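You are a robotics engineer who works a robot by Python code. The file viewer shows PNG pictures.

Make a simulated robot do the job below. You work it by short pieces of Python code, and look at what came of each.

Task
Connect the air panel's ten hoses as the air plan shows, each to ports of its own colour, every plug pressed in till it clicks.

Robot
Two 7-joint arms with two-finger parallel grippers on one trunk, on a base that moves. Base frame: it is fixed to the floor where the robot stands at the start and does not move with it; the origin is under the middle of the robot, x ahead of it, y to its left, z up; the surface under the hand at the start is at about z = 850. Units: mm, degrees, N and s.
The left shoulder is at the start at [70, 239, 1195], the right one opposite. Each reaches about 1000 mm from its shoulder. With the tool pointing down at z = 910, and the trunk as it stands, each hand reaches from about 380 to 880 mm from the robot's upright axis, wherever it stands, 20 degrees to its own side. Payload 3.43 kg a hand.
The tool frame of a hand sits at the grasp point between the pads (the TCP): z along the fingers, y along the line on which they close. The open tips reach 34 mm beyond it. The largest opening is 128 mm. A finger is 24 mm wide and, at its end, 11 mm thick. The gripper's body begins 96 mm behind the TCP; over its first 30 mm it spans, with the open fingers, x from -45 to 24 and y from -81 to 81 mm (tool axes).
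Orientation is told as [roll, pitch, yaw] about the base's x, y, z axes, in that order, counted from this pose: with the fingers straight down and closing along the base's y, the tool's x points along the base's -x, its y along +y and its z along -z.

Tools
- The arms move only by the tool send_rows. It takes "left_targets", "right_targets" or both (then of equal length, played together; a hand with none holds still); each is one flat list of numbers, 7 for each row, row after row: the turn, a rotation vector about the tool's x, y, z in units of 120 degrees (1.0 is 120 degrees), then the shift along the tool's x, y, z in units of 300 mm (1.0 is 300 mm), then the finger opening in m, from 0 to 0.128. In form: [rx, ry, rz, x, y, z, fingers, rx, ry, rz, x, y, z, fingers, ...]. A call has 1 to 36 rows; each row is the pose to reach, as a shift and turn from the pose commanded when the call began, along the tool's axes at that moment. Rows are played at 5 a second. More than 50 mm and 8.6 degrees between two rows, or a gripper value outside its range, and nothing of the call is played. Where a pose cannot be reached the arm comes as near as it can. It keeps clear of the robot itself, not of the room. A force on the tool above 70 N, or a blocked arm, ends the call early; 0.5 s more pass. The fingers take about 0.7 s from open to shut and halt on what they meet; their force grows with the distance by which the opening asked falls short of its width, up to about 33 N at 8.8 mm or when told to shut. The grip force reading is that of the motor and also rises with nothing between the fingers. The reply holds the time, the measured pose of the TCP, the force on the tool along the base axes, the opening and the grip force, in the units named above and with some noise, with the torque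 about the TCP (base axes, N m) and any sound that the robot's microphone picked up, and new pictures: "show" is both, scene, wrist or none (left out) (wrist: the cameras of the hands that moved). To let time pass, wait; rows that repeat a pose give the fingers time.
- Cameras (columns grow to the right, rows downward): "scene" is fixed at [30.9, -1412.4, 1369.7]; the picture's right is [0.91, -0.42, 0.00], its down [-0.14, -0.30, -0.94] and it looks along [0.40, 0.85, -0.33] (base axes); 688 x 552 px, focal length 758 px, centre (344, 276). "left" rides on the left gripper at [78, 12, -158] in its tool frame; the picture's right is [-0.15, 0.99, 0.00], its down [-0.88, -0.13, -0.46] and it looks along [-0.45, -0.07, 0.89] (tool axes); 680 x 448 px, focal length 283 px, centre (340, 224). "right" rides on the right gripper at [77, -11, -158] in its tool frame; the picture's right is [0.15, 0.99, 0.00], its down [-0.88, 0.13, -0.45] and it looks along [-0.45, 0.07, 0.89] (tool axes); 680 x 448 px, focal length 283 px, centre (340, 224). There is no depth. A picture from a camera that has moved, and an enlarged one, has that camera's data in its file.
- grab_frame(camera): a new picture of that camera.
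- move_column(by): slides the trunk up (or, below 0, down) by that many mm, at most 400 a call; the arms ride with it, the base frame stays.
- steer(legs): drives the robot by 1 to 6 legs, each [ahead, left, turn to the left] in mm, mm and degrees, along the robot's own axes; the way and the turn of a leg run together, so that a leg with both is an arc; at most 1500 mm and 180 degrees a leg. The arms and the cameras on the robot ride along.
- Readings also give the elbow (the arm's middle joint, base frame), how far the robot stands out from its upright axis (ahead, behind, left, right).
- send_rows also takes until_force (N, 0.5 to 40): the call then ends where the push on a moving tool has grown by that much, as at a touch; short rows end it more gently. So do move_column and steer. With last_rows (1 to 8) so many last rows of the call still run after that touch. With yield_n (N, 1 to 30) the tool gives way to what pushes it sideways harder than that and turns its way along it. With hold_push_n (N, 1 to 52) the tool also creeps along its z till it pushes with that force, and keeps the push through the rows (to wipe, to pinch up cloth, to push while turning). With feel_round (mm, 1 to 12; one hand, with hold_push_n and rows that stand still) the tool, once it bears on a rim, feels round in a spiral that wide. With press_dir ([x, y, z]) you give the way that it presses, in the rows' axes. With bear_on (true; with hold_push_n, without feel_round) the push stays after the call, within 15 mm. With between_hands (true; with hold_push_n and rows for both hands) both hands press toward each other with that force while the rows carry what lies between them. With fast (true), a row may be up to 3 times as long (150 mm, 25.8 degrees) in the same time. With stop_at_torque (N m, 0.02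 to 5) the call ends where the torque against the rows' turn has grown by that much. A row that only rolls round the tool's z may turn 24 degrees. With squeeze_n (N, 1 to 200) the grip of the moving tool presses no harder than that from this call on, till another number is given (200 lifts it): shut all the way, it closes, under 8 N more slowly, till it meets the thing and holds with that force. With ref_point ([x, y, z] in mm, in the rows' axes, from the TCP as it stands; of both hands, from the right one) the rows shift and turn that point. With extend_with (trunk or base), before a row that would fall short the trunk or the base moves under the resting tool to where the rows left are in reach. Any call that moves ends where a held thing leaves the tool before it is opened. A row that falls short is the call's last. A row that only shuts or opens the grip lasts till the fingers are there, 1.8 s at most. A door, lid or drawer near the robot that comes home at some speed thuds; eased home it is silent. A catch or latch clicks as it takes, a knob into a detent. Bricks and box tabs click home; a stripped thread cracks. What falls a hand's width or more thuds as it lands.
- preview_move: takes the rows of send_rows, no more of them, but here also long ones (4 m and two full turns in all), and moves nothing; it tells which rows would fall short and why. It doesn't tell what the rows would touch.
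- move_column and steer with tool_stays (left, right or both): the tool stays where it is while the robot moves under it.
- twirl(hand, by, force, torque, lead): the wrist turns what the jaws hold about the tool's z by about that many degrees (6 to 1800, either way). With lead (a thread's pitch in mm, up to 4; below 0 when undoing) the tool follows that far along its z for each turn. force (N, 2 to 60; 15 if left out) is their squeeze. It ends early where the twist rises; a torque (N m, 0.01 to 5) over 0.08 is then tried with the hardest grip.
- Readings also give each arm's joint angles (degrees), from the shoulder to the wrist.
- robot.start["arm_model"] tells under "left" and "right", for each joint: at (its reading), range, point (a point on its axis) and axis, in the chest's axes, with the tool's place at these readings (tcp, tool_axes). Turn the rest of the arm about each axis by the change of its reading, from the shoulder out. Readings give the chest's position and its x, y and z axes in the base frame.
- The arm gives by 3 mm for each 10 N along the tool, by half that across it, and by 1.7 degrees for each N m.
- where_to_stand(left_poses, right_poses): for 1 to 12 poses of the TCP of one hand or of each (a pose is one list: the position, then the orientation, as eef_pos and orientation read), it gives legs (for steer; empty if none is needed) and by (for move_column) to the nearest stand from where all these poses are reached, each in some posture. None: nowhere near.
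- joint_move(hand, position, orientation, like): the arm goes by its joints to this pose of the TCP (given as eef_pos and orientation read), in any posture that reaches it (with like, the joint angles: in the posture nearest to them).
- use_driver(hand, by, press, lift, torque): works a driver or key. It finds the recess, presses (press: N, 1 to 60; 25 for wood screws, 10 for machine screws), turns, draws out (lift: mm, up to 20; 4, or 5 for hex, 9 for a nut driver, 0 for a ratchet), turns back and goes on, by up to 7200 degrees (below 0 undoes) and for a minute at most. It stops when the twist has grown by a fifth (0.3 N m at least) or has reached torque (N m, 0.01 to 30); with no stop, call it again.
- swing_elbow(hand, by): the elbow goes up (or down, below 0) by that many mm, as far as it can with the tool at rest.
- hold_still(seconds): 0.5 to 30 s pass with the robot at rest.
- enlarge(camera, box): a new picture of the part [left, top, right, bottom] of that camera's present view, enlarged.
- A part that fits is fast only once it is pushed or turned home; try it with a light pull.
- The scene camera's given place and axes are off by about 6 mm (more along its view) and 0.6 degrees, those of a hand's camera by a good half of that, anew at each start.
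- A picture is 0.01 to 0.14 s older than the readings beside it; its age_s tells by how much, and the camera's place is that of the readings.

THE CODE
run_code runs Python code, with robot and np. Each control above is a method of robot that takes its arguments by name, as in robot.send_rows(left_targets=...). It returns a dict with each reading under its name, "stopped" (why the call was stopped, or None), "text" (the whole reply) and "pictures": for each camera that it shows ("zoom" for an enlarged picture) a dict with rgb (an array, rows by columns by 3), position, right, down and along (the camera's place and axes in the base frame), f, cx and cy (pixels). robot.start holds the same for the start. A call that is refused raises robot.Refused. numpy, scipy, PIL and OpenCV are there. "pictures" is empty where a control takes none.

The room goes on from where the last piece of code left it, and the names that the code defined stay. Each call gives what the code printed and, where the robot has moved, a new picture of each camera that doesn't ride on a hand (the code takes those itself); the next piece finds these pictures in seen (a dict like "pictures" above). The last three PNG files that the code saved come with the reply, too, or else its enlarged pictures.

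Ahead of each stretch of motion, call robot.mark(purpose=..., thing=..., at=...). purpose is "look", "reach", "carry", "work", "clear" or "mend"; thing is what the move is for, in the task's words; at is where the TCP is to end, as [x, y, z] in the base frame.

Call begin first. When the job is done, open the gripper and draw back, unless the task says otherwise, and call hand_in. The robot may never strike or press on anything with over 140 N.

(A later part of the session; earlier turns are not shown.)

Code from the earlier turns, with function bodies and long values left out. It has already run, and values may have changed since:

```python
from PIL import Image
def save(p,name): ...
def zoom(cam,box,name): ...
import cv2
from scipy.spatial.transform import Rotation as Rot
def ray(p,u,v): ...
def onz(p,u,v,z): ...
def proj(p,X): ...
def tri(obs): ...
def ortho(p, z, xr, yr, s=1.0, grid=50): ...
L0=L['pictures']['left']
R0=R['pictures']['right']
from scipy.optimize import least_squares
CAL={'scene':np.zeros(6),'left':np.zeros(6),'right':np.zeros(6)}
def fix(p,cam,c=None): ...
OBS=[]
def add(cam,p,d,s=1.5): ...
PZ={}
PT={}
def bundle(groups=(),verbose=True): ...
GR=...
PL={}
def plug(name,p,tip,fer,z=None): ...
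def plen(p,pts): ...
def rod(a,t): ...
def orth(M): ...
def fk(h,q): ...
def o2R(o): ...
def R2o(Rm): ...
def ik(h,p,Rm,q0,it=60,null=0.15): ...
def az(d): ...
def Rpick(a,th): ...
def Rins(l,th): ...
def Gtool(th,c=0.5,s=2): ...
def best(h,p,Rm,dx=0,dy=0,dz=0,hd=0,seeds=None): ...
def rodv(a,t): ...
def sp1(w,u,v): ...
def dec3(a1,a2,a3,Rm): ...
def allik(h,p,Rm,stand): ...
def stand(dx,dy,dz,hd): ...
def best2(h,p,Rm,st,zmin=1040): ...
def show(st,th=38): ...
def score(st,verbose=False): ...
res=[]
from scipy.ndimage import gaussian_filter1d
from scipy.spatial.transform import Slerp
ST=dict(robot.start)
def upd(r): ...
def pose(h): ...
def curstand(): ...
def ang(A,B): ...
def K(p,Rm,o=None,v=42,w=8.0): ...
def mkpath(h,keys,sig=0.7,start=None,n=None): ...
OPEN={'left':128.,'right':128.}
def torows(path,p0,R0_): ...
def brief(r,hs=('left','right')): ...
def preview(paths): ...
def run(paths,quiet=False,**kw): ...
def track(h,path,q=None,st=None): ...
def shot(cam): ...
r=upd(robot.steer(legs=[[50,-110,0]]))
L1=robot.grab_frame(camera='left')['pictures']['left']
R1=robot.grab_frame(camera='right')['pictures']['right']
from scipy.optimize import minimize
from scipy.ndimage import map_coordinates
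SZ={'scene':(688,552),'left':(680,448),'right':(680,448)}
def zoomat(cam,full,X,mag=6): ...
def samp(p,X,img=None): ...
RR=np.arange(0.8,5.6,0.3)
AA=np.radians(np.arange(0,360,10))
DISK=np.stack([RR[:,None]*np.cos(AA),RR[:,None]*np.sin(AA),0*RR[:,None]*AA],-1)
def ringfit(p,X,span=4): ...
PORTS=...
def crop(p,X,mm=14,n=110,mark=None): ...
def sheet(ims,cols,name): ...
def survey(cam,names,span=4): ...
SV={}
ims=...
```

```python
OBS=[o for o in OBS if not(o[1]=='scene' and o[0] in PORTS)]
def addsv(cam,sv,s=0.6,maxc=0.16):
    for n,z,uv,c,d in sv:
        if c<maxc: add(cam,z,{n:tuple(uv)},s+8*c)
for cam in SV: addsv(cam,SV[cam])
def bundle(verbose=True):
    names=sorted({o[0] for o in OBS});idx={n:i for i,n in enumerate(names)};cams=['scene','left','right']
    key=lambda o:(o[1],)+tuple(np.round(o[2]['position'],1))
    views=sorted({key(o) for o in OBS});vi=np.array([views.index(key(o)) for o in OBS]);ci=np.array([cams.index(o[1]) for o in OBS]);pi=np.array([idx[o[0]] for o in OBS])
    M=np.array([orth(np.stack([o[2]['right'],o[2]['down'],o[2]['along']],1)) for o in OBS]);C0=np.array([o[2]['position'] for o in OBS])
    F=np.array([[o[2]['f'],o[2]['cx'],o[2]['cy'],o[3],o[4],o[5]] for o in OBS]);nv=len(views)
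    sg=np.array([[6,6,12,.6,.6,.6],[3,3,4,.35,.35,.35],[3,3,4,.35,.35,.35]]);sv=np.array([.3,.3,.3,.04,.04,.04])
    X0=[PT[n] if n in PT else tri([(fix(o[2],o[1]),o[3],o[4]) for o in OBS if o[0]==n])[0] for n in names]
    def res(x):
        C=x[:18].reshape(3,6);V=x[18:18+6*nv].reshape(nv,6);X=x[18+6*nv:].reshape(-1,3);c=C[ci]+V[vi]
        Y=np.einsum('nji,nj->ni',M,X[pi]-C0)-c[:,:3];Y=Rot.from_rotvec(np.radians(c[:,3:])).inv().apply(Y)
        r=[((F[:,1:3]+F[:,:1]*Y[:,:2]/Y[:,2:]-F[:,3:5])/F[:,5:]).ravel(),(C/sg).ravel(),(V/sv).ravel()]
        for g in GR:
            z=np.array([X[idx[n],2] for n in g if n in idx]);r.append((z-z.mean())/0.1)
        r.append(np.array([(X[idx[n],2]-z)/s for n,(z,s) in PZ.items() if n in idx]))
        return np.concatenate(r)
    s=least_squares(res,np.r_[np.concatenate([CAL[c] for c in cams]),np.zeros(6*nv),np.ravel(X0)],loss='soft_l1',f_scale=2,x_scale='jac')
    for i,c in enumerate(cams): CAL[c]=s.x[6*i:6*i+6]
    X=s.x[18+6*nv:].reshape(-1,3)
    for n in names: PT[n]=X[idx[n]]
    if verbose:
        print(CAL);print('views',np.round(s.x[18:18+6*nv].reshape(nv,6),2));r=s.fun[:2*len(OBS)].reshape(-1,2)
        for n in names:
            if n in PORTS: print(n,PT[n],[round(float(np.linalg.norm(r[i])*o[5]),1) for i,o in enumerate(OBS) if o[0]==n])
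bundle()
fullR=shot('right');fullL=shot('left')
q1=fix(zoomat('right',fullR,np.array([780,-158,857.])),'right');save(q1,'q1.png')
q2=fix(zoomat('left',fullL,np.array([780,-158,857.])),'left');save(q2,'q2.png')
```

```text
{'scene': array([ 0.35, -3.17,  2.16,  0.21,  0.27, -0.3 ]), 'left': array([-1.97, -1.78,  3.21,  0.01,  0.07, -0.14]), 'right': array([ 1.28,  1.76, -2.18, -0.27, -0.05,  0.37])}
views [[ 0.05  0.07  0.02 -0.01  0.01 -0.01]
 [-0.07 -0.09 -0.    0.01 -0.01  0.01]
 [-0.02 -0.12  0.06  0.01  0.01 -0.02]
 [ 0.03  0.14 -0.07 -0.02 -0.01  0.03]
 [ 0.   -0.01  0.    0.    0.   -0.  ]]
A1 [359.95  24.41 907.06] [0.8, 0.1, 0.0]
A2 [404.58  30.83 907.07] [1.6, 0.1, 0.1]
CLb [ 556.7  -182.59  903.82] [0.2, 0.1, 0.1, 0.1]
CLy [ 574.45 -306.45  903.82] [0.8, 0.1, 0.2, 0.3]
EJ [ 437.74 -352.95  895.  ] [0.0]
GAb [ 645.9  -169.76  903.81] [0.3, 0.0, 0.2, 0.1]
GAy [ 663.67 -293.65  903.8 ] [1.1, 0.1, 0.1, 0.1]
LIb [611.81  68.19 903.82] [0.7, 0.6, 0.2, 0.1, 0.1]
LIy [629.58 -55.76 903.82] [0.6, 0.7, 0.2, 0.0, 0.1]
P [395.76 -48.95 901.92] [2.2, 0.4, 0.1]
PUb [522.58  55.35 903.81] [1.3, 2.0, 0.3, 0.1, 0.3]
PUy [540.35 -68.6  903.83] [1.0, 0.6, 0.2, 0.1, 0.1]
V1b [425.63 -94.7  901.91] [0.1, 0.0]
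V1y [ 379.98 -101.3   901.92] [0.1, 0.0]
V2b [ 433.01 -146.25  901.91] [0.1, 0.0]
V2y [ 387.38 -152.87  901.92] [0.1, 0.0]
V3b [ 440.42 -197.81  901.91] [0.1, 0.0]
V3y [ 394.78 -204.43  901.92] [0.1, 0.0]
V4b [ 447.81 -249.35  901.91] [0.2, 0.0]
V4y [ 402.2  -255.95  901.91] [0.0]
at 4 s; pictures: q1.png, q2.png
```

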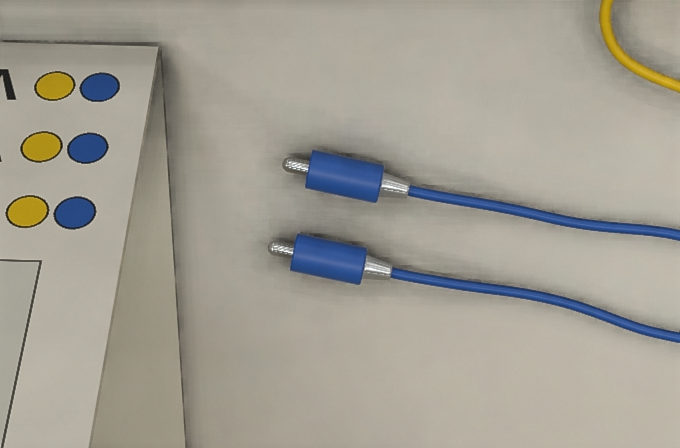

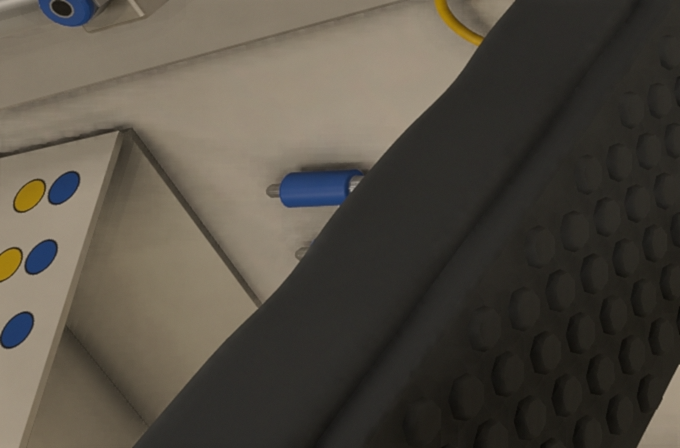

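```python
def cscore(rgb,col):
    f=cv2.GaussianBlur(rgb.astype(np.float32),(0,0),0.8);s=f.sum(-1)+25;r_,g_,b_=f[...,0]/s,f[...,1]/s,f[...,2]/s
    if col=='B': return np.clip((b_-r_-0.02)/0.16,0,1)
    if col=='Y': return np.clip(((r_+g_)/2-b_-0.10)/0.2,0,1)
    return np.clip((105-f.max(-1))/55,0,1)
def basis(a):
    e=np.cross(a,[0.3,0.2,0.93]);e/=np.linalg.norm(e);return e,np.cross(a,e)
CA=np.radians(np.arange(0,360,7.5))
def cyl(c,a,s0,s1,r0,r1=None):
    e,f=basis(a);ring=np.outer(np.cos(CA),e)+np.outer(np.sin(CA),f);r1=r0 if r1 is None else r1
    return np.vstack([c+a*s0+ring*r0,c+a*s1+ring*r1])
def hullpts(uv,n=90):
    H=uv[cv2.convexHull(uv.astype(np.float32),returnPoints=False)[:,0]];H=np.vstack([H,H[:1]]);d=np.diff(H,axis=0);l=np.linalg.norm(d,axis=1)+1e-9;cl=np.r_[0,np.cumsum(l)]
    t=(np.arange(n)+.5)/n*cl[-1];i=np.clip(np.searchsorted(cl,t)-1,0,len(l)-1);P=H[i]+d[i]*((t-cl[i])/l[i])[:,None];N=np.stack([d[i,1],-d[i,0]],1)/l[i,None]
    N*=np.sign(((P-P.mean(0))*N).sum(1))[:,None];return P,N
def sil(p,sc,c,a,off,L=14,Rb=7):
    P,N=hullpts(proj(p,cyl(c,a,-L,L,Rb)));k=off*p['f']/((c-p['position'])@p['along']);t=0
    for m in (0.35,0.7,1.0):
        A=P-N*k*m;B=P+N*k*m
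        t+=(map_coordinates(sc,[A[:,1]-.5,A[:,0]-.5],order=1,mode='nearest')-map_coordinates(sc,[B[:,1]-.5,B[:,0]-.5],order=1,mode='nearest')).mean()
    return t/3
def draw(p,c,a,im=None):
    im=p['rgb'].copy() if im is None else im
    for s0,s1,r0,r1 in ((-14,14,7,7),(14,21,3,3),(21,24,3,1),(-23,-14,2.5,3.7)):
        cv2.polylines(im,[(cv2.convexHull(((proj(p,cyl(c,a,s0,s1,r0,r1))-.5)*16).astype(np.int32)))],True,(255,0,0),1,cv2.LINE_AA,4)
    return im
def nm(f,x0,st):
    x0=np.array(x0,float);return minimize(f,x0,method='Nelder-Mead',options=dict(xatol=.02,fatol=1e-5,maxfev=600,initial_simplex=np.vstack([x0,x0+np.diag(st)])))
def plugfit(ps,c,a,col,freez=False):
    scs=[cscore(p['rgb'],col) for p in ps];a0=np.degrees(np.arctan2(a[1],a[0]))
    def mk(x):
        el=np.radians(x[4]) if freez else 0
        return np.array([x[0],x[1],x[3] if freez else c[2]]),az(x[2])*np.cos(el)+np.array([0,0,np.sin(el)])
    x=[c[0],c[1],a0]+([c[2],0] if freez else [])
    for off in (5,2,0.6):
        s=nm(lambda x:-sum(sil(p,sc,*mk(x),off) for p,sc in zip(ps,scs))/len(ps),x,np.array([1,1,3,1,3][:len(x)])*off/2);x=s.x
    return (*mk(x),-s.fun)
def azi(a): return round(float(np.degrees(np.arctan2(a[1],a[0]))),1)
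ZP=857.2
im=q1['rgb'].copy()
for n in ('B3a','B3b'):
    c,a=PL[n];c,a,s=plugfit([q1],np.r_[c[:2],ZP],a,'B');PL[n]=(c,a);print(n,c,azi(a),s);draw(q1,c,a,im)
Image.fromarray(im).save('q1.png')
TH=40
c,a=PL['B3a'];Rm=Rpick(a,TH);pg=c-Rm@Gtool(TH);pre=pg-a*25+[0,0,35]
p0,R0_=pose('left')
pl=mkpath('left',[K(pre+[-30,30,90],Rm,50),K(pre,Rm,50,v=32)])
Rpark=o2R([14,0,0]);pr=mkpath('right',[K([510,-470,1235],Rpark,128)],n=len(pl))
print(len(pl),ang(R0_,Rm))
for h,p in (('left',pl),('right',pr)):
    for q,e,m,P in track(h,p)[::4]: print(h,np.round(q),round(e,1),round(m),np.round(P[3]),np.round(P[5]))
print(preview({'left':pl,'right':pr}))
```

```text
B3a [ 762.56 -156.65  857.2 ] -94.7 0.5826513767242432
B3b [ 794.44 -159.3   857.2 ] -94.7 0.5819401741027832
18 96.38683197641996
left [ -17.  123.   23.  120.  -59.   77. -140.] 0.0 24 [ 221.  481. 1519.] [ 499.  298. 1456.]
left [ -44.  134.   37.  108.  -45.   66. -120.] 0.0 13 [ 356.  426. 1495.] [ 611.  237. 1378.]
left [ -64.  144.   44.   93.  -27.   54. -106.] 0.0 2 [ 455.  360. 1430.] [ 696.  178. 1278.]
left [ -65.  146.   43.   82.    1.   40. -105.] 241.9 1 [ 463.  351. 1426.] [ 736.  208. 1286.]
left [ -65.  146.   41.   78.   14.   35. -116.] 429.6 1 [ 463.  351. 1425.] [ 750.  234. 1289.]
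right [ 109.   16.  -85.   86.  -72.  101. -107.] 0.0 14 [ 516. -434. 1430.] [ 645. -130. 1504.]
right [ 114.   30.  -93.  100.  -66.   92. -109.] 0.0 23 [ 473. -533. 1451.] [ 612. -228. 1495.]
right [ 115.   44.  -94.  110.  -65.   90. -113.] 0.0 25 [ 416. -625. 1433.] [ 577. -331. 1485.]
right [ 115.   59.  -92.  116.  -64.   92. -121.] 0.0 23 [ 345. -699. 1397.] [ 542. -435. 1474.]
right [ 113.   71.  -89.  117.  -63.   96. -130.] 0.0 19 [ 275. -743. 1360.] [ 511. -524. 1464.]
left hand would fall short: row 10, 11, 12, 13, 14, 15, 16, 17, 18 (row 10: joint 1, 2 at its end (1 is at the shoulder); short by 9.0 mm and 1.0 degrees; another posture of the arm reaches the last pose; with extend_with the robot looks for a place from which the rows are in reach)
at 4 s; pictures: scene, q1.png
```

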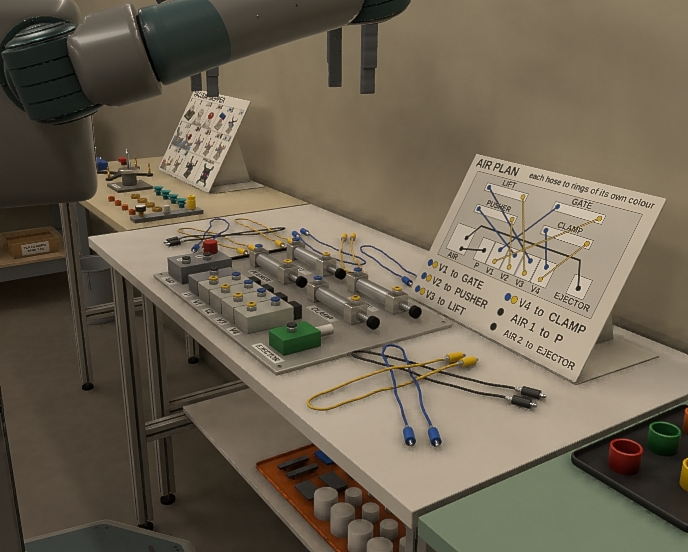

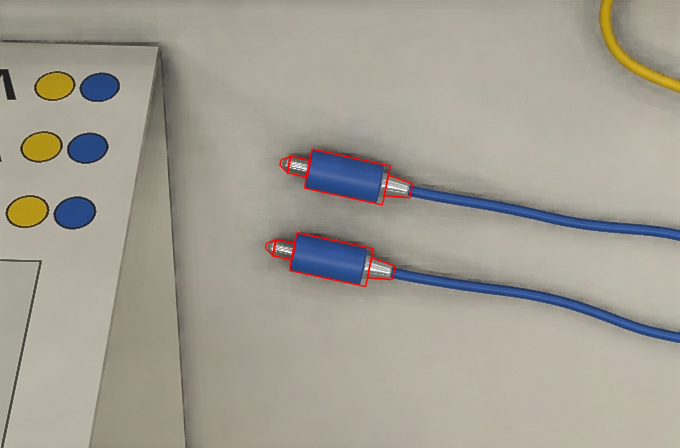

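```python
c,a=PL['B3a'];sc=cscore(q1['rgb'],'B');a0=azi(a)
s=nm(lambda x:-sil(q1,sc,np.array([x[0],x[1],ZP]),az(x[2]),0.6,x[3],x[4]),[c[0],c[1],a0,13,7],[.5,.5,1,.5,.3]);print(s.x,s.fun)
def branches(h,p,Rm,zmin=1080):
    Q,E,mg=allik(h,p,Rm,curstand());out=[]
    for sg in (1,-1):
        k=(Q[:,5]*sg>0)&(E[:,2]>zmin)&(Q[:,1]<90)&(Q[:,2]<0)
        if k.any(): i=np.argmax(np.where(k,mg,-1));out.append('%2d %s'%(mg[i],np.round(Q[i]).astype(int)))
        else: out.append('-')
    return '   ||   '.join(out)
for n in ['B3a','B3b','Y3a','B2a','Y2a','Y1a','B1b','K1a']:
    c,a=PL[n];Rm=Rpick(a,TH);print(n,branches('left',c-Rm@Gtool(TH),Rm))
for n in ['GAb','V1b','LIb','V3y','A1']:
    for d in (0,30,60,90):
        Rm=Rins(az(d),TH);print(n,d,branches('left',PT[n]+[0,0,14]-Rm@Gtool(TH),Rm))
```

```text
[ 762.49 -157.6   -94.64   12.98    6.82] -0.8015301823616028
B3a 39 [ 68  17 -90  53 -51  53 -81]   ||   39 [ 66  16 -84  53 123 -55 101]
B3b 33 [ 69  10 -88  39 -49  60 -88]   ||   33 [ 67  10 -83  39 126 -61  94]
Y3a 24 [  82   19 -120   80 -131   90  137]   ||   24 [  82   19 -120   80   49  -90  -43]
B2a 15 [  85   22 -125   84 -113   98  157]   ||   16 [  85   22 -125   84   67  -98  -23]
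Y2a 57 [ 48  62 -70  87 -54  55 -86]   ||   49 [ 33  57 -45  87 113 -65 101]
Y1a 33 [  63   75 -101  111  -50   27  -82]   ||   33 [  63   75 -101  111  130  -27   98]
B1b 39 [  66   67  -98   91  -49   76 -117]   ||   36 [ 58  67 -87  91 127 -79  65]
K1a 22 [  84   56 -123   93  -66   92 -148]   ||   22 [  84   56 -123   93  114  -92   32]
GAb 0 -   ||   -
GAb 30 25 [  80    3 -102   45  -51   88   67]   ||   25 [  80    3 -102   45  129  -88 -113]
GAb 60 41 [ 75  19 -92  73 -62  66 103]   ||   41 [ 75  19 -92  73 118 -66 -77]
GAb 90 28 [  88   25 -115   95  -69   28  143]   ||   48 [ 59  27 -71  95  83 -61 -31]
V1b 0 35 [  86   15 -112   97  -56   77   71]   ||   35 [  86   15 -112   97  124  -77 -109]
V1b 30 36 [ 69  30 -90 108 -71  75 102]   ||   36 [ 69  30 -90 108 109 -75 -78]
V1b 60 22 [  92   35 -124  122  -70   31  124]   ||   22 [  92   35 -124  122  110  -31  -56]
V1b 90  7 [  89   40 -126  136 -137   28 -154]   ||    7 [  89   40 -126  136   43  -28   26]
LIb 0 21 [  90   17 -124   61  -48   93   33]   ||   21 [  90   17 -124   61  132  -93 -147]
LIb 30 30 [  86   31 -113   69  -47   84   58]   ||   30 [  86   31 -113   69  133  -84 -122]
LIb 60 45 [  80   45 -102   85  -53   68   86]   ||   40 [ 76  45 -95  85 123 -71 -92]
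LIb 90 41 [ 42  49 -47 103 -87  73 127]   ||   41 [ 42  49 -47 103  93 -73 -53]
V3y 0 27 [ 74   4 -98  90 -65  85  84]   ||   27 [ 74   4 -98  90 115 -85 -96]
V3y 30 39 [ 65  16 -86 105 -78  75 113]   ||   39 [ 65  16 -86 105 102 -75 -67]
V3y 60 23 [ 60  26 -85 121 -98  62 148]   ||   23 [  92   18 -123  121   95  -24  -31]
V3y 90  8 [  88   19 -125  135 -152   37 -125]   ||    8 [  88   19 -125  135   28  -37   55]
A1 0 27 [  76   35 -101  117  -69   84   79]   ||   27 [  76   35 -101  117  111  -84 -101]
A1 30 20 [  93   43 -125  123  -61   53   88]   ||   20 [  93   43 -125  123  119  -53  -92]
A1 60 10 [  92   55 -128  133  -76   37  117]   ||   10 [  92   55 -128  133  104  -37  -63]
A1 90 -   ||   -
at 4 s; pictures: none, as the robot has not moved
```

```python
PLn,PR=13.0,6.85
def draw(p,c,a,im=None):
    im=p['rgb'].copy() if im is None else im
    for s0,s1,r0,r1 in ((-PLn,PLn,PR,PR),(PLn,19.5,2.8,2.8),(19.5,22,2.8,1),(-22,-PLn,2.5,3.7)):
        cv2.polylines(im,[(cv2.convexHull(((proj(p,cyl(c,a,s0,s1,r0,r1))-.5)*16).astype(np.int32)))],True,(255,0,0),1,cv2.LINE_AA,4)
    return im
sil.__defaults__=(PLn,PR)
for n in ('B3a','B3b'):
    c,a=PL[n];c,a,s=plugfit([q1],np.r_[c[:2],ZP],a,'B');PL[n]=(c,a);print(n,c,azi(a),s)
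c,a=PL['B3a'];Rm=Rpick(a,TH);ch,C=curstand();q0=np.array(ST['left_joint angles'])
tgt=np.array([660,-10,1060.]);print(branches('left',tgt,Rm))
Q,E,mg=allik('left',tgt,Rm,curstand())
for sg in (1,-1):
    k=(Q[:,5]*sg>0)&(E[:,2]>1150)&(Q[:,1]<90)&(Q[:,2]<0);q1_=Q[np.argmax(np.where(k,mg,-1))];print(q1_)
    p0=pose('left')[0];u=(tgt-p0)/np.linalg.norm(tgt-p0)
    for t in np.linspace(0,1,9):
        p,Rt,P,A=fk('left',q0+t*(q1_-q0));p=C@p+ch;P=P@C.T+ch;d=p-p0;s_=np.clip(d@u,0,np.linalg.norm(tgt-p0))
        print(round(t,2),np.round(p),'dev',round(np.linalg.norm(d-s_*u)),'elb',np.round(P[3]),'wr',np.round(P[5]))
```

```text
B3a [ 762.49 -157.61  857.2 ] -94.7 0.7990689277648926
B3b [ 794.37 -160.27  857.2 ] -94.8 0.7917353510856628
47 [ 64  42 -62  96 -71  67 -51]   ||   46 [ 72  45 -75  96 116 -60 125]
[ 63.57  42.11 -61.86  96.4  -71.09  67.24 -51.01]
0.0 [ 483.  303. 1229.] dev 5 elb [ 201.  483. 1523.] wr [ 482.  303. 1465.]
0.12 [ 486.  344. 1209.] dev 43 elb [ 160.  522. 1463.] wr [ 467.  381. 1441.]
0.25 [ 495.  363. 1175.] dev 79 elb [ 141.  548. 1390.] wr [ 461.  437. 1396.]
0.38 [ 515.  356. 1133.] dev 110 elb [ 147.  558. 1315.] wr [ 471.  464. 1338.]
0.5 [ 546.  322. 1094.] dev 130 elb [ 177.  553. 1245.] wr [ 500.  459. 1280.]
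0.62 [ 583.  261. 1065.] dev 128 elb [ 227.  533. 1189.] wr [ 543.  422. 1232.]
0.75 [ 619.  180. 1050.] dev 104 elb [ 291.  499. 1154.] wr [ 594.  358. 1204.]
0.88 [ 646.   87. 1050.] dev 59 elb [ 361.  452. 1143.] wr [ 641.  271. 1198.]
1.0 [ 660.  -10. 1060.] dev 0 elb [ 429.  395. 1156.] wr [ 675.  170. 1211.]
[ 71.99  44.53 -75.18  96.4  116.22 -59.67 125.46]
0.0 [ 483.  303. 1229.] dev 5 elb [ 201.  483. 1523.] wr [ 482.  303. 1465.]
0.12 [ 503.  250. 1249.] dev 46 elb [ 157.  522. 1464.] wr [ 465.  384. 1440.]
0.25 [ 559.  245. 1308.] dev 115 elb [ 137.  547. 1393.] wr [ 458.  441. 1392.]
0.38 [ 630.  294. 1341.] dev 182 elb [ 144.  558. 1320.] wr [ 469.  466. 1332.]
0.5 [ 703.  344. 1306.] dev 232 elb [ 176.  554. 1253.] wr [ 500.  458. 1272.]
0.62 [ 764.  330. 1216.] dev 258 elb [ 229.  536. 1203.] wr [ 545.  418. 1226.]
0.75 [ 786.  236. 1120.] dev 229 elb [ 296.  504. 1176.] wr [ 596.  351. 1200.]
0.88 [ 749.  102. 1063.] dev 133 elb [ 367.  461. 1174.] wr [ 642.  265. 1197.]
1.0 [ 660.  -10. 1060.] dev 0 elb [ 434.  407. 1199.] wr [ 675.  170. 1212.]
at 4 s; pictures: none, as the robot has not moved
```

```python
pr=mkpath('right',[K([510,-470,1235],Rpark,128)])
robot.mark(purpose='clear',thing='room over the air panel for the left hand',at=[510,-470,1235])
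r=run({'right':pr})
c,a=PL['B3a'];Rm=Rpick(a,TH);pg=c-Rm@Gtool(TH);pre=pg-a*25+[0,0,35]
tgt=np.array([730,-80,990.]);print(branches('left',tgt,Rm))
robot.mark(purpose='reach',thing='plug of blue hose for GATE',at=pg.tolist())
r=upd(robot.joint_move(hand='left',position=tgt.tolist(),orientation=R2o(Rm).tolist(),like=[70,28,-85,78,-60,55,-66]));brief(r,['left'])
pl=mkpath('left',[K(pre,Rm,50,v=32)]);print(preview({'left':pl}))
save(shot('left'),'l.png');save(shot('right'),'r.png')
```

```text
t 7.4 stopped: None
  right [510.3, -472.5, 1234.7] [14.0, -0.2, 0.3] F [0.8, 0.8, 0.4] T [-0.03, -0.01, 0.02] open 128.0 grip 0.0 q [100.8, 71.2, -73.6, 117.5, -64.9, 100.5, -128.0] elb [283.3, -745.2, 1332.5]
  | right joints allow a turn about the tool's z of: [300.0, -40.0]
53 [ 75  31 -88  76 -55  53 -67]   ||   52 [ 66  29 -71  76 111 -63 118]
t 13.3 stopped: None
  left [729.4, -80.1, 990.9] [0.0, 49.9, 85.4] F [0.7, -0.7, 0.1] T [-0.01, 0.02, 0.01] open 128.1 grip 0.2 q [71.5, 31.2, -81.0, 78.0, -61.8, 56.3, -63.7] elb [487.8, 322.7, 1178.4]
every row is in reach
at 13 s; pictures: scene, l.png, r.png
```

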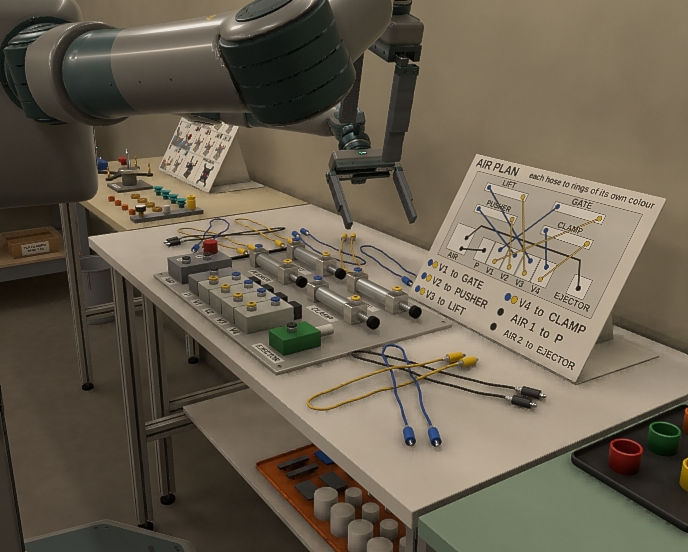

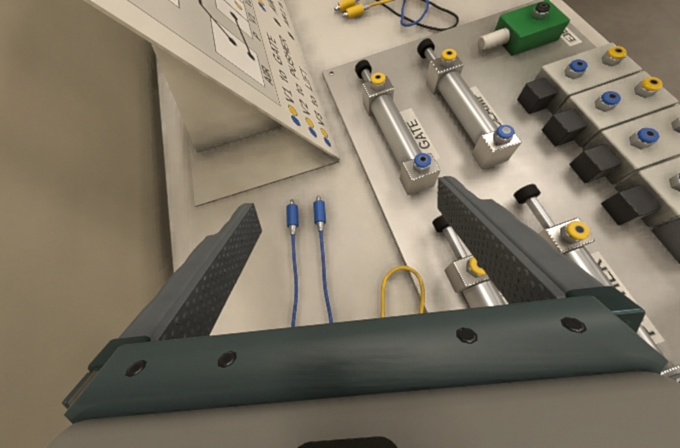

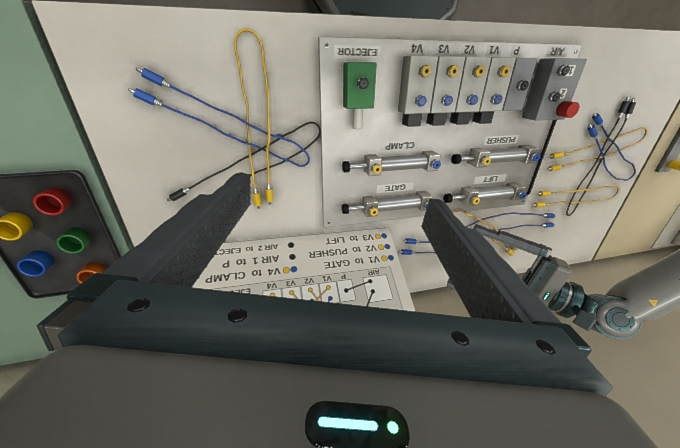

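```python
ims=[]
for cam,ns in (('left',['GAb','GAy','CLb','CLy','EJ','V4b','V3b','V2b','V4y','V3y','PUy']),('right',PORTS)):
    SV[cam],im=survey(cam,ns,span=5);ims+=im
    print(cam,[(o[0],np.round(o[4][:2],1).tolist()) for o in SV[cam]])
sheet(ims,10,'sv.png')
for cam in ('left','right'): addsv(cam,SV[cam],maxc=0.08)
bundle()
c,a=PL['B3a'];vs=[fix(zoomat(cam,shot(cam),c),cam) for cam in ('left','right','scene')]
for n in ('B3a','B3b'):
    c,a=PL[n];c,a,s=plugfit(vs if n=='B3a' else vs[:2],c,a,'B',True);print(n,c,a,azi(a),s);PL[n]=(c,az(azi(a)))
    for v in vs: cc,aa,s=plugfit([v],c,a,'B');print('   ',cc,azi(aa),s)
sheet([cv2.resize(draw(v,*PL['B3a']),(510,336)) for v in vs],3,'pf.png')
```

```text
left [('GAb', [-4.3, 2.0]), ('GAy', [-4.3, 2.2]), ('CLb', [-4.2, 1.9]), ('CLy', [-4.2, 2.0]), ('EJ', [-4.9, -0.8]), ('V4b', [-4.0, 2.0]), ('V3b', [-3.9, 1.9]), ('V2b', [-3.8, 1.8]), ('V4y', [-4.0, 1.9]), ('V3y', [-3.9, 1.9]), ('PUy', [-4.1, 1.7])]
right [('A1', [1.0, -1.1]), ('A2', [1.0, -1.1]), ('P', [0.9, -1.0]), ('V1y', [0.8, -1.2]), ('V2y', [0.7, -1.2]), ('V3y', [0.7, -1.2]), ('V4y', [0.6, -1.3]), ('V1b', [0.8, -1.3]), ('V2b', [0.7, -1.3]), ('V3b', [0.6, -1.4]), ('V4b', [0.6, -1.4]), ('EJ', [11.7, 8.6]), ('PUb', [1.0, -0.9]), ('PUy', [0.8, -1.2]), ('LIb', [1.2, -1.0]), ('LIy', [1.0, -1.2]), ('CLb', [0.7, -1.4]), ('CLy', [0.5, -1.6]), ('GAb', [-4.3, 0.3]), ('GAy', [0.7, -1.6])]
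{'scene': array([ 1.54, -0.17,  0.9 ,  0.23,  0.2 , -0.31]), 'left': array([-4.35, -4.3 ,  5.43,  0.  , -0.03, -0.19]), 'right': array([ 0.03, -0.41, -1.54, -0.2 , -0.09,  0.31])}
views [[ 0.03  0.06 -0.01 -0.01  0.   -0.01]
 [ 0.02 -0.11 -0.11  0.01  0.01 -0.  ]
 [-0.09  0.01  0.15 -0.   -0.01  0.01]
 [ 0.26 -0.01  0.    0.    0.05 -0.  ]
 [-0.18 -0.17  0.05  0.02 -0.01 -0.02]
 [-0.07  0.19 -0.06 -0.02 -0.03  0.03]
 [ 0.   -0.    0.    0.    0.   -0.  ]]
A1 [358.27  21.95 905.32] [0.7, 0.4, 0.2, 0.2]
A2 [402.84  28.38 905.32] [1.6, 0.4, 0.1, 0.1]
CLb [ 554.82 -184.99  902.15] [0.1, 0.2, 0.1, 0.1, 0.3, 0.3]
CLy [ 572.65 -309.    902.16] [0.7, 0.2, 0.1, 0.4, 0.2, 0.1]
EJ [ 447.11 -342.75  886.44] [20.5, 1.4]
GAb [ 643.93 -172.02  902.15] [0.1, 0.4, 0.1, 0.5, 0.2, 14.5]
GAy [ 661.86 -296.11  902.13] [0.9, 0.1, 0.2, 0.2, 0.1, 0.2]
LIb [609.81  65.77 902.15] [0.7, 0.9, 0.4, 0.3, 0.2, 0.4]
LIy [627.63 -58.13 902.14] [0.8, 0.9, 0.2, 0.3, 0.0, 0.4]
P [394.05 -51.34 900.22] [2.1, 0.3, 0.2, 0.1]
PUb [520.64  52.95 902.15] [1.2, 2.2, 0.4, 0.1, 0.5, 0.3]
PUy [538.42 -70.98 902.17] [1.2, 0.6, 0.1, 0.2, 0.2, 0.2, 0.3]
V1b [423.89 -97.14 900.2 ] [0.1, 0.1, 0.2]
V1y [ 378.29 -103.73  900.21] [0.1, 0.0, 0.1]
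V2b [ 431.31 -148.73  900.19] [0.0, 0.1, 0.1, 0.1]
V2y [ 385.69 -155.31  900.22] [0.1, 0.1, 0.1]
V3b [ 438.69 -200.28  900.2 ] [0.2, 0.0, 0.1, 0.2]
V3y [ 393.1  -206.9   900.22] [0.3, 0.1, 0.0, 0.2]
V4b [ 446.08 -251.87  900.2 ] [0.3, 0.0, 0.1, 0.2]
V4y [ 400.5  -258.46  900.23] [0.4, 0.1, 0.3]
B3a [ 760.91 -159.99  854.56] [-0.1  -0.99  0.03] -95.5 0.5196352005004883
    [ 760.74 -159.83  854.56] -94.6 0.6908804774284363
    [ 761.23 -161.25  854.56] -94.9 0.625934362411499
    [ 761.2  -159.68  854.56] -97.0 0.5309939980506897
B3b [ 793.07 -163.07  853.93] [-0.1  -0.99  0.07] -95.6 0.5265048742294312
    [ 792.86 -162.86  853.93] -94.6 0.6992359161376953
    [ 793.55 -163.48  853.93] -95.1 0.6364467144012451
    [ 811.74 -156.93  853.93] -85.2 0.2577156126499176
at 13 s; pictures: sv.png, pf.png
```

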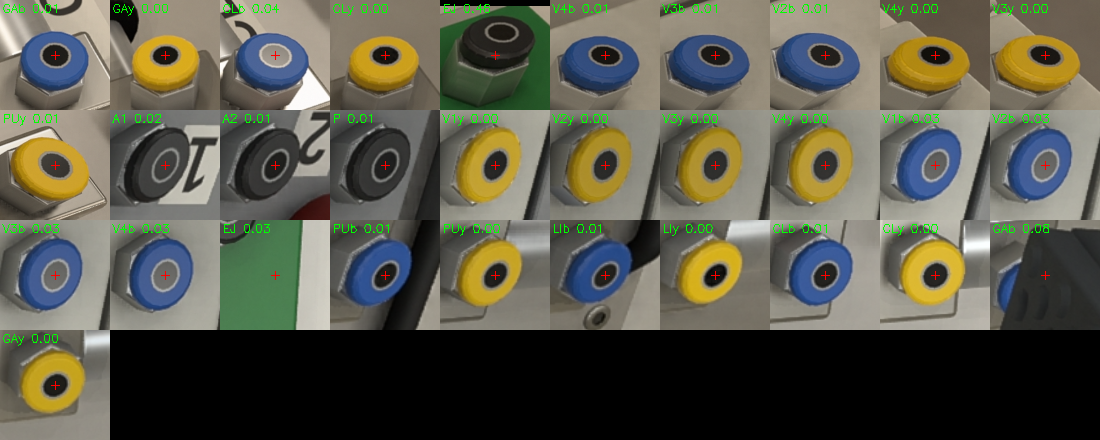

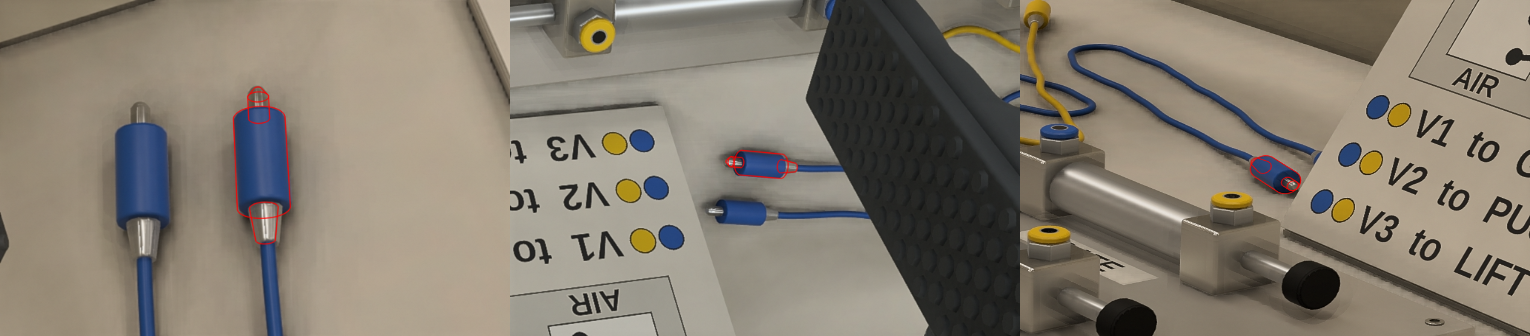

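```python
def dropbad(th=6):
    global OBS
    OBS=[o for o in OBS if np.linalg.norm(proj(fix(o[2],o[1]),PT[o[0]])-[o[3],o[4]])<th]
OBS=[o for o in OBS if not(o[0] in('EJ','GAb') and o[1]=='right' and o[2]['position'][1]<-400)]
PZ.pop('EJ');PT['EJ']=onz(fix([o for o in OBS if o[0]=='EJ'][0][2],'scene'),*[o for o in OBS if o[0]=='EJ'][0][3:5],897)
for cam in ('left','right'):
    sv,im=survey(cam,['EJ'],span=4);print(sv[0][3:]);addsv(cam,sv,maxc=0.08)
bundle(False);print(CAL,PT['EJ'],PT['GAb'])
def fingers(h,p,im=None,o=None):
    im=p['rgb'].copy() if im is None else im;t,Rm=pose(h);o=ST[h+'_opening'] if o is None else o
    for s in (1,-1):
        for X in ([[12,0,-40],[12,0,34],[-12,0,34],[-12,0,-40]],[[12,0,34],[12,11,34],[12,11,0]]):
            X=np.array(X,float);X[:,1]=s*(X[:,1]+o/2)
            cv2.polylines(im,[((proj(p,t+X@Rm.T)-.5)*16).astype(np.int32)],False,(0,255,0),1,cv2.LINE_AA,4)
    return im
ims=[]
for h in ('left','right'):
    t,Rm=pose(h);full=shot(h)
    for s in (-1,1):
        z=fix(zoomat(h,full,t+Rm@[0,s*64,20],4),h);ims.append(fingers(h,z))
sheet(ims,2,'fg.png')
```

```text
Traceback (most recent call last):
  File "code23", line 8, in <module>
    sv,im=survey(cam,['EJ'],span=4);print(sv[0][3:]);addsv(cam,sv,maxc=0.08)
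                                          ~~^^^
IndexError: list index out of range
at 13 s; pictures: none, as the robot has not moved
```

```python
sv,im=survey('right',['EJ'],span=4);print(sv[0][3:]);addsv('right',sv,maxc=0.08)
bundle(False);print(CAL,PT['EJ'],PT['GAb'])
def fingers(h,p,im=None,o=None):
    im=p['rgb'].copy() if im is None else im;t,Rm=pose(h);o=ST[h+'_opening'] if o is None else o
    for s in (1,-1):
        for X in ([[12,0,-40],[12,0,34],[-12,0,34],[-12,0,-40]],[[12,0,34],[12,11,34],[12,11,0]]):
            X=np.array(X,float);X[:,1]=s*(X[:,1]+o/2)
            cv2.polylines(im,[((proj(p,t+X@Rm.T)-.5)*16).astype(np.int32)],False,(0,255,0),1,cv2.LINE_AA,4)
    return im
ims=[]
for h in ('left','right'):
    t,Rm=pose(h);full=shot(h)
    for s in (-1,1):
        z=fix(zoomat(h,full,t+Rm@[0,s*64,20],4),h);ims.append(fingers(h,z))
    raw=robot.grab_frame(camera=h)['pictures'][h];print(h,Rm.T@(raw['position']-t),Rm.T@raw['along'],Rm.T@raw['right'])
sheet(ims,2,'fg.png')
```

```text
(np.float64(0.02329704351723194), array([0.61, 0.9 , 0.  ]))
{'scene': array([ 0.69, -0.1 ,  0.94,  0.22,  0.23, -0.3 ]), 'left': array([-4.55, -4.4 ,  5.68, -0.02, -0.02, -0.17]), 'right': array([-0.1 , -0.29, -1.09, -0.18, -0.08,  0.31])} [ 433.68 -361.9   895.96] [ 644.08 -172.15  901.86]
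left [  75.7    10.02 -158.04] [-0.45 -0.07  0.89] [-0.15  0.99 -0.  ]
right [  77.45  -12.73 -155.77] [-0.45  0.06  0.89] [0.14 0.99 0.  ]
at 13 s; pictures: fg.png
```

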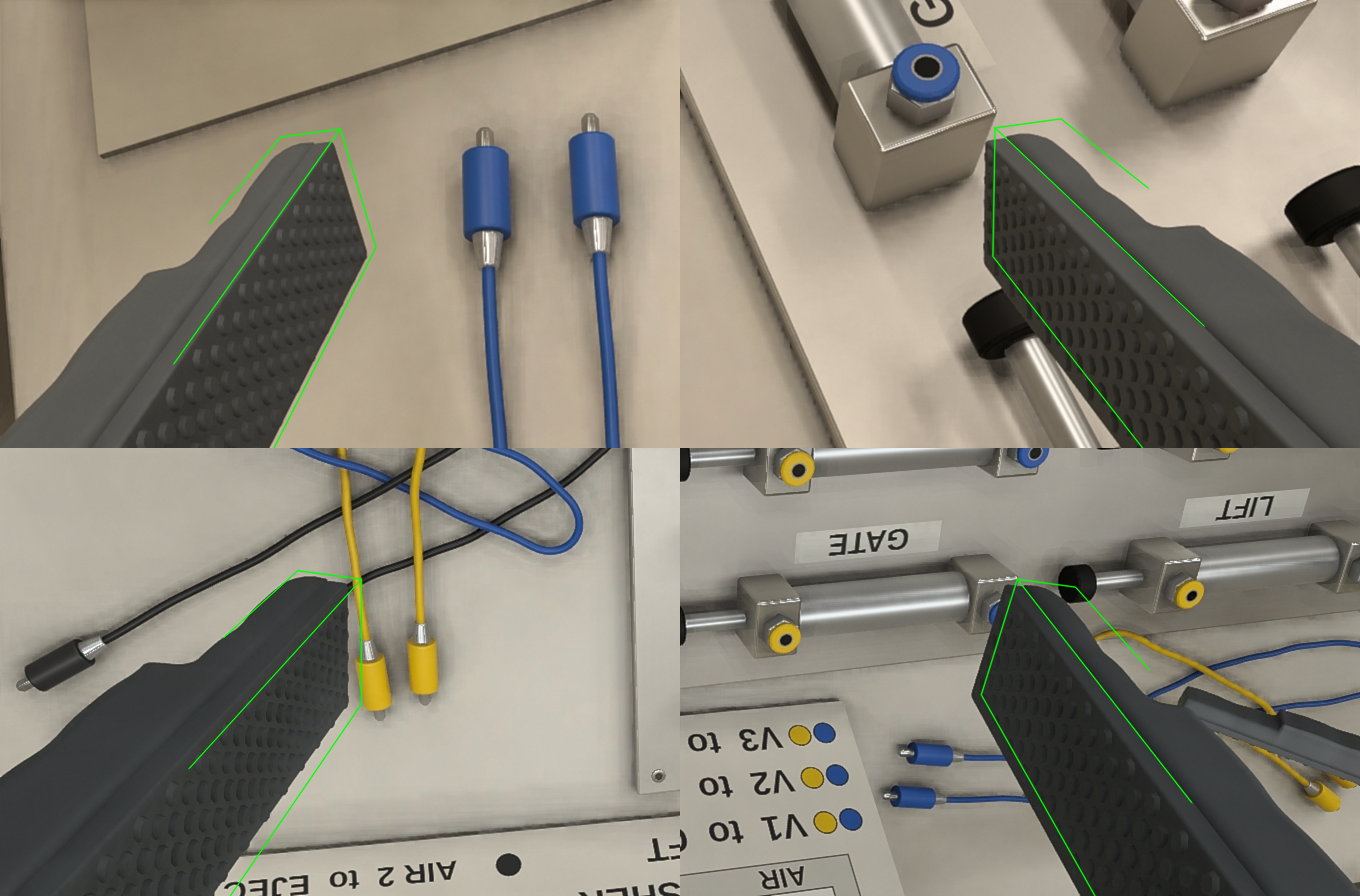

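```python
MS={'left':[],'right':[]}
def camM(p): return orth(np.stack([p['right'],p['down'],p['along']],1))
def addms(h,r,p):
    Rm=o2R(r[h+'_orientation']);MS[h].append((Rm.T@(p['position']-np.array(r[h+'_eef_pos'])),Rm.T@camM(p)))
addms('left',robot.start,L0);addms('right',robot.start,R0)
addms('left',{'left_eef_pos':[486.9,304.7,1226.6],'left_orientation':[-.1,.1,-.1]},L1);addms('right',{'right_eef_pos':[647.6,-121.3,1268.5],'right_orientation':[-.1,.1,-.3]},R1)
RAW={}
for h in MS: RAW[h]=robot.grab_frame(camera=h)['pictures'][h];addms(h,ST,RAW[h])
M0={'left':np.array([78,12,-158.]),'right':np.array([77,-11,-158.])}
def mount(h):
    t=np.array([m[0] for m in MS[h]]);return (t.sum(0)+M0[h]*10)/(len(t)+10),orth(sum(m[1] for m in MS[h]))
for h in MS:
    print(h,[m[0] for m in MS[h]],[round(ang(m[1],mount(h)[1]),2) for m in MS[h]],mount(h))
def pose(h):
    t,Mr=mount(h);Rm=camM(RAW[h])@Mr.T;return RAW[h]['position']-Rm@t,Rm
def upd(r):
    for k,v in r.items():
        if k!='pictures': ST[k]=v
    for h in MS:
        RAW[h]=robot.grab_frame(camera=h)['pictures'][h]
        t,Mr=mount(h);Rm=o2R(r[h+'_orientation'])
        if np.linalg.norm(Rm.T@(RAW[h]['position']-np.array(r[h+'_eef_pos']))-t)<5: addms(h,r,RAW[h])
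    return r
ims=[];FZ={}
for h in ('left','right'):
    t,Rm=pose(h);full=shot(h);print(h,t,R2o(Rm))
    for s in (-1,1):
        z=zoomat(h,full,t+Rm@[0,s*64,28],6);FZ[h,s]=z;ims.append(fingers(h,fix(z,h)))
sheet(ims,2,'fg.png')
```

```text
left [array([  77.8,   12.7, -157.9]), array([  76.7 ,   11.69, -156.99]), array([  75.7 ,   10.02, -158.04])] [np.float64(0.09), np.float64(0.11), np.float64(0.13)] (array([  77.71,   11.88, -157.92]), array([[-0.15, -0.88, -0.45],
       [ 0.99, -0.13, -0.07],
       [ 0.  , -0.46,  0.89]]))
right [array([  77.26,  -11.67, -154.7 ]), array([  78.41,  -11.68, -154.94]), array([  77.45,  -12.73, -155.77])] [np.float64(0.05), np.float64(0.13), np.float64(0.17)] (array([  77.16,  -11.24, -157.34]), array([[ 0.15, -0.88, -0.45],
       [ 0.99,  0.13,  0.07],
       [ 0.  , -0.46,  0.89]]))
left [731.14 -79.1  989.54] [ 0.05 49.98 85.34]
right [ 509.13 -475.83 1232.52] [14.08 -0.15  0.14]
at 13 s; pictures: fg.png
```

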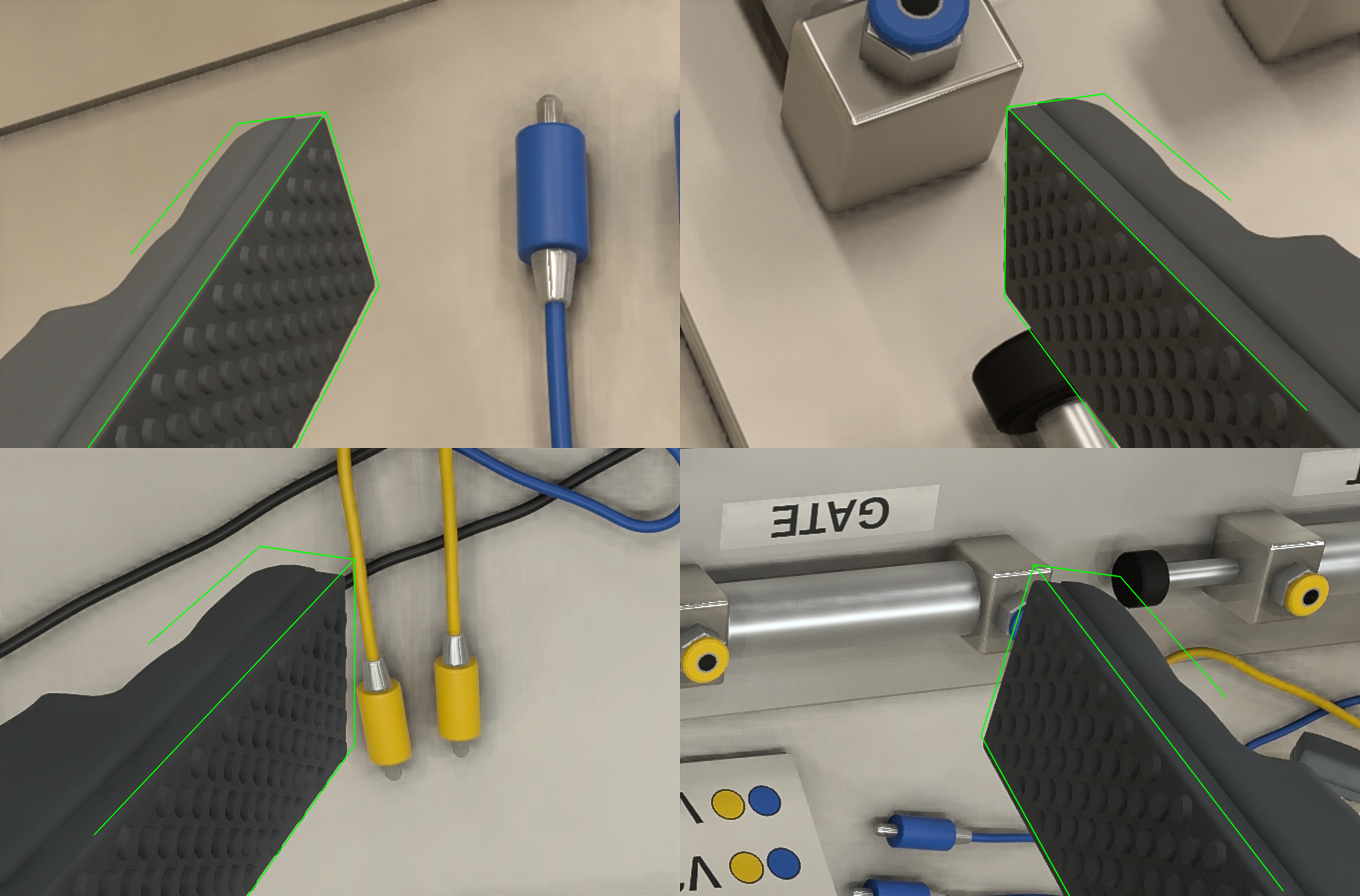

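```python
MR={h:mount(h)[1] for h in MS}
def mount(h): return M0[h],orth(sum(m[1] for m in MS[h]))
FOBS=[]
for h,s,x,u,v in [('left',-1,12,324,116),('left',-1,-12,376,286),('left',1,12,328,108),('left',1,-12,325,296),('right',-1,12,345,127),('right',-1,-12,347,304),('right',1,12,347,133),('right',1,-12,304,296)]:
    z=FZ[h,s];FOBS.append((h,MR[h].T@(np.array([x,s*64.0,34])-M0[h]),z['f'],z['cx'],z['cy'],u,v))
def bundle(verbose=True):
    names=sorted({o[0] for o in OBS});idx={n:i for i,n in enumerate(names)};cams=['scene','left','right']
    key=lambda o:(o[1],)+tuple(np.round(o[2]['position'],1))
    views=sorted({key(o) for o in OBS});vi=np.array([views.index(key(o)) for o in OBS]);ci=np.array([cams.index(o[1]) for o in OBS]);pi=np.array([idx[o[0]] for o in OBS])
    M=np.array([camM(o[2]) for o in OBS]);C0=np.array([o[2]['position'] for o in OBS])
    F=np.array([[o[2]['f'],o[2]['cx'],o[2]['cy'],o[3],o[4],o[5]] for o in OBS]);nv=len(views)
    fi=np.array([cams.index(o[0]) for o in FOBS]);FY=np.array([o[1] for o in FOBS]);FF=np.array([o[2:] for o in FOBS])
    sg=np.array([[6,6,12,.6,.6,.6],[4,4,6,.35,.35,.35],[4,4,6,.35,.35,.35]]);sv=np.array([.3,.3,.3,.04,.04,.04])
    X0=[PT[n] if n in PT else tri([(fix(o[2],o[1]),o[3],o[4]) for o in OBS if o[0]==n])[0] for n in names]
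    def res(x):
        C=x[:18].reshape(3,6);V=x[18:18+6*nv].reshape(nv,6);X=x[18+6*nv:].reshape(-1,3);c=C[ci]+V[vi]
        Y=np.einsum('nji,nj->ni',M,X[pi]-C0)-c[:,:3];Y=Rot.from_rotvec(np.radians(c[:,3:])).inv().apply(Y)
        r=[((F[:,1:3]+F[:,:1]*Y[:,:2]/Y[:,2:]-F[:,3:5])/F[:,5:]).ravel(),(C/sg).ravel(),(V/sv).ravel()]
        Y=Rot.from_rotvec(np.radians(C[fi,3:])).inv().apply(FY-C[fi,:3]);r.append(((FF[:,1:3]+FF[:,:1]*Y[:,:2]/Y[:,2:]-FF[:,3:5])/4).ravel())
        for g in GR:
            z=np.array([X[idx[n],2] for n in g if n in idx]);r.append((z-z.mean())/0.1)
        return np.concatenate(r)
    s=least_squares(res,np.r_[np.concatenate([CAL[c] for c in cams]),np.zeros(6*nv),np.ravel(X0)],loss='soft_l1',f_scale=2,x_scale='jac')
    for i,c in enumerate(cams): CAL[c]=s.x[6*i:6*i+6]
    X=s.x[18+6*nv:].reshape(-1,3)
    for n in names: PT[n]=X[idx[n]]
    print(CAL);k=2*len(OBS)+18+6*nv;print('finger res px',np.round(s.fun[k:k+16]*4,1))
    if verbose:
        print('views',np.round(s.x[18:18+6*nv].reshape(nv,6),2))
        for n in PORTS: print(n,PT[n],end='; ')
bundle()
c,a=PL['B3a'];vs=[fix(zoomat(cam,shot(cam),c),cam) for cam in ('left','right','scene')]
c,a,s=plugfit(vs,c,a,'B',True);print('\n',c,a,s);ZP=c[2]
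c,a,s=plugfit(vs[:1],c,a,'B');print(c,azi(a),s);PL['B3a']=(c,a)
Rm=Rpick(a,TH);pg=c-Rm@Gtool(TH);pre=pg-a*12+[0,0,28]
robot.mark(purpose='reach',thing='plug of blue hose for GATE',at=pg.tolist())
r=run({'left':mkpath('left',[K(pre,Rm,30,v=35)])});print(pose('left')[0]-pre,ang(pose('left')[1],Rm))
v=fix(zoomat('left',shot('left'),c,4),'left');c2,a2,s=plugfit([v],c,a,'B');print(c2,azi(a2),s)
Image.fromarray(fingers('left',v,draw(v,c,a))).save('pf.png')
```

```text
{'scene': array([-2.14,  1.3 ,  2.18,  0.23,  0.33, -0.31]), 'left': array([-4.47, -4.4 ,  6.87, -0.03, -0.02, -0.07]), 'right': array([ 0.53, -2.45, -0.17, -0.3 , -0.15,  0.36])}
finger res px [-1.9 -2.4 -0.1  2.4 -0.4 -1.6  0.2  0.7  3.  -5.2  1.5  3.4  3.4 -7.  -6.3  0.8]
views [[ 0.02  0.07 -0.   -0.01  0.   -0.01]
 [-0.03 -0.22 -0.12  0.02 -0.   -0.01]
 [ 0.09  0.17  0.19 -0.02  0.01  0.02]
 [ 0.24 -0.01 -0.04  0.02  0.06 -0.01]
 [-0.26  0.03  0.12 -0.01 -0.02 -0.02]
 [-0.11  0.27 -0.11 -0.03 -0.04  0.04]
 [-0.01  0.    0.    0.    0.   -0.  ]]
A1 [358.49  22.2  903.66]; A2 [403.05  28.57 903.67]; P [394.14 -51.06 898.61]; V1y [ 378.31 -103.37  898.6 ]; V2y [ 385.61 -154.9   898.61]; V3y [ 392.93 -206.41  898.61]; V4y [ 400.24 -257.93  898.62]; V1b [423.88 -96.85 898.6 ]; V2b [ 431.19 -148.36  898.6 ]; V3b [ 438.5  -199.89  898.6 ]; V4b [ 445.81 -251.43  898.6 ]; EJ [ 433.13 -361.36  894.66]; PUb [520.83  52.95 900.65]; PUy [538.4  -70.86 900.67]; LIb [609.94  65.66 900.66]; LIy [627.57 -58.15 900.66]; CLb [ 554.62 -184.79  900.65]; CLy [ 572.23 -308.67  900.66]; GAb [ 643.75 -172.06  900.65]; GAy [ 661.41 -295.97  900.65]; 
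 [ 760.88 -160.49  853.2 ] [-0.09 -1.    0.02] 0.5316728949546814
[ 760.76 -160.39  853.2 ] -94.7 0.6922356486320496
t 14.9 stopped: None
  left [762.1, -128.1, 907.6] [0.2, 50.0, 85.4] F [0.3, -0.7, -0.7] T [-0.06, 0.01, -0.05] open 30.0 grip 0.2 q [66.2, 19.6, -80.3, 59.8, -61.9, 56.7, -73.8] elb [501.7, 242.6, 1129.6]
  | left joints allow a turn about the tool's z of: [100.0, -290.0]
[ 1.6  -0.15  1.48] 0.21195657605705362
[ 762.   -161.57  853.2 ] -94.9 0.7106396555900574
at 15 s; pictures: scene, pf.png
```

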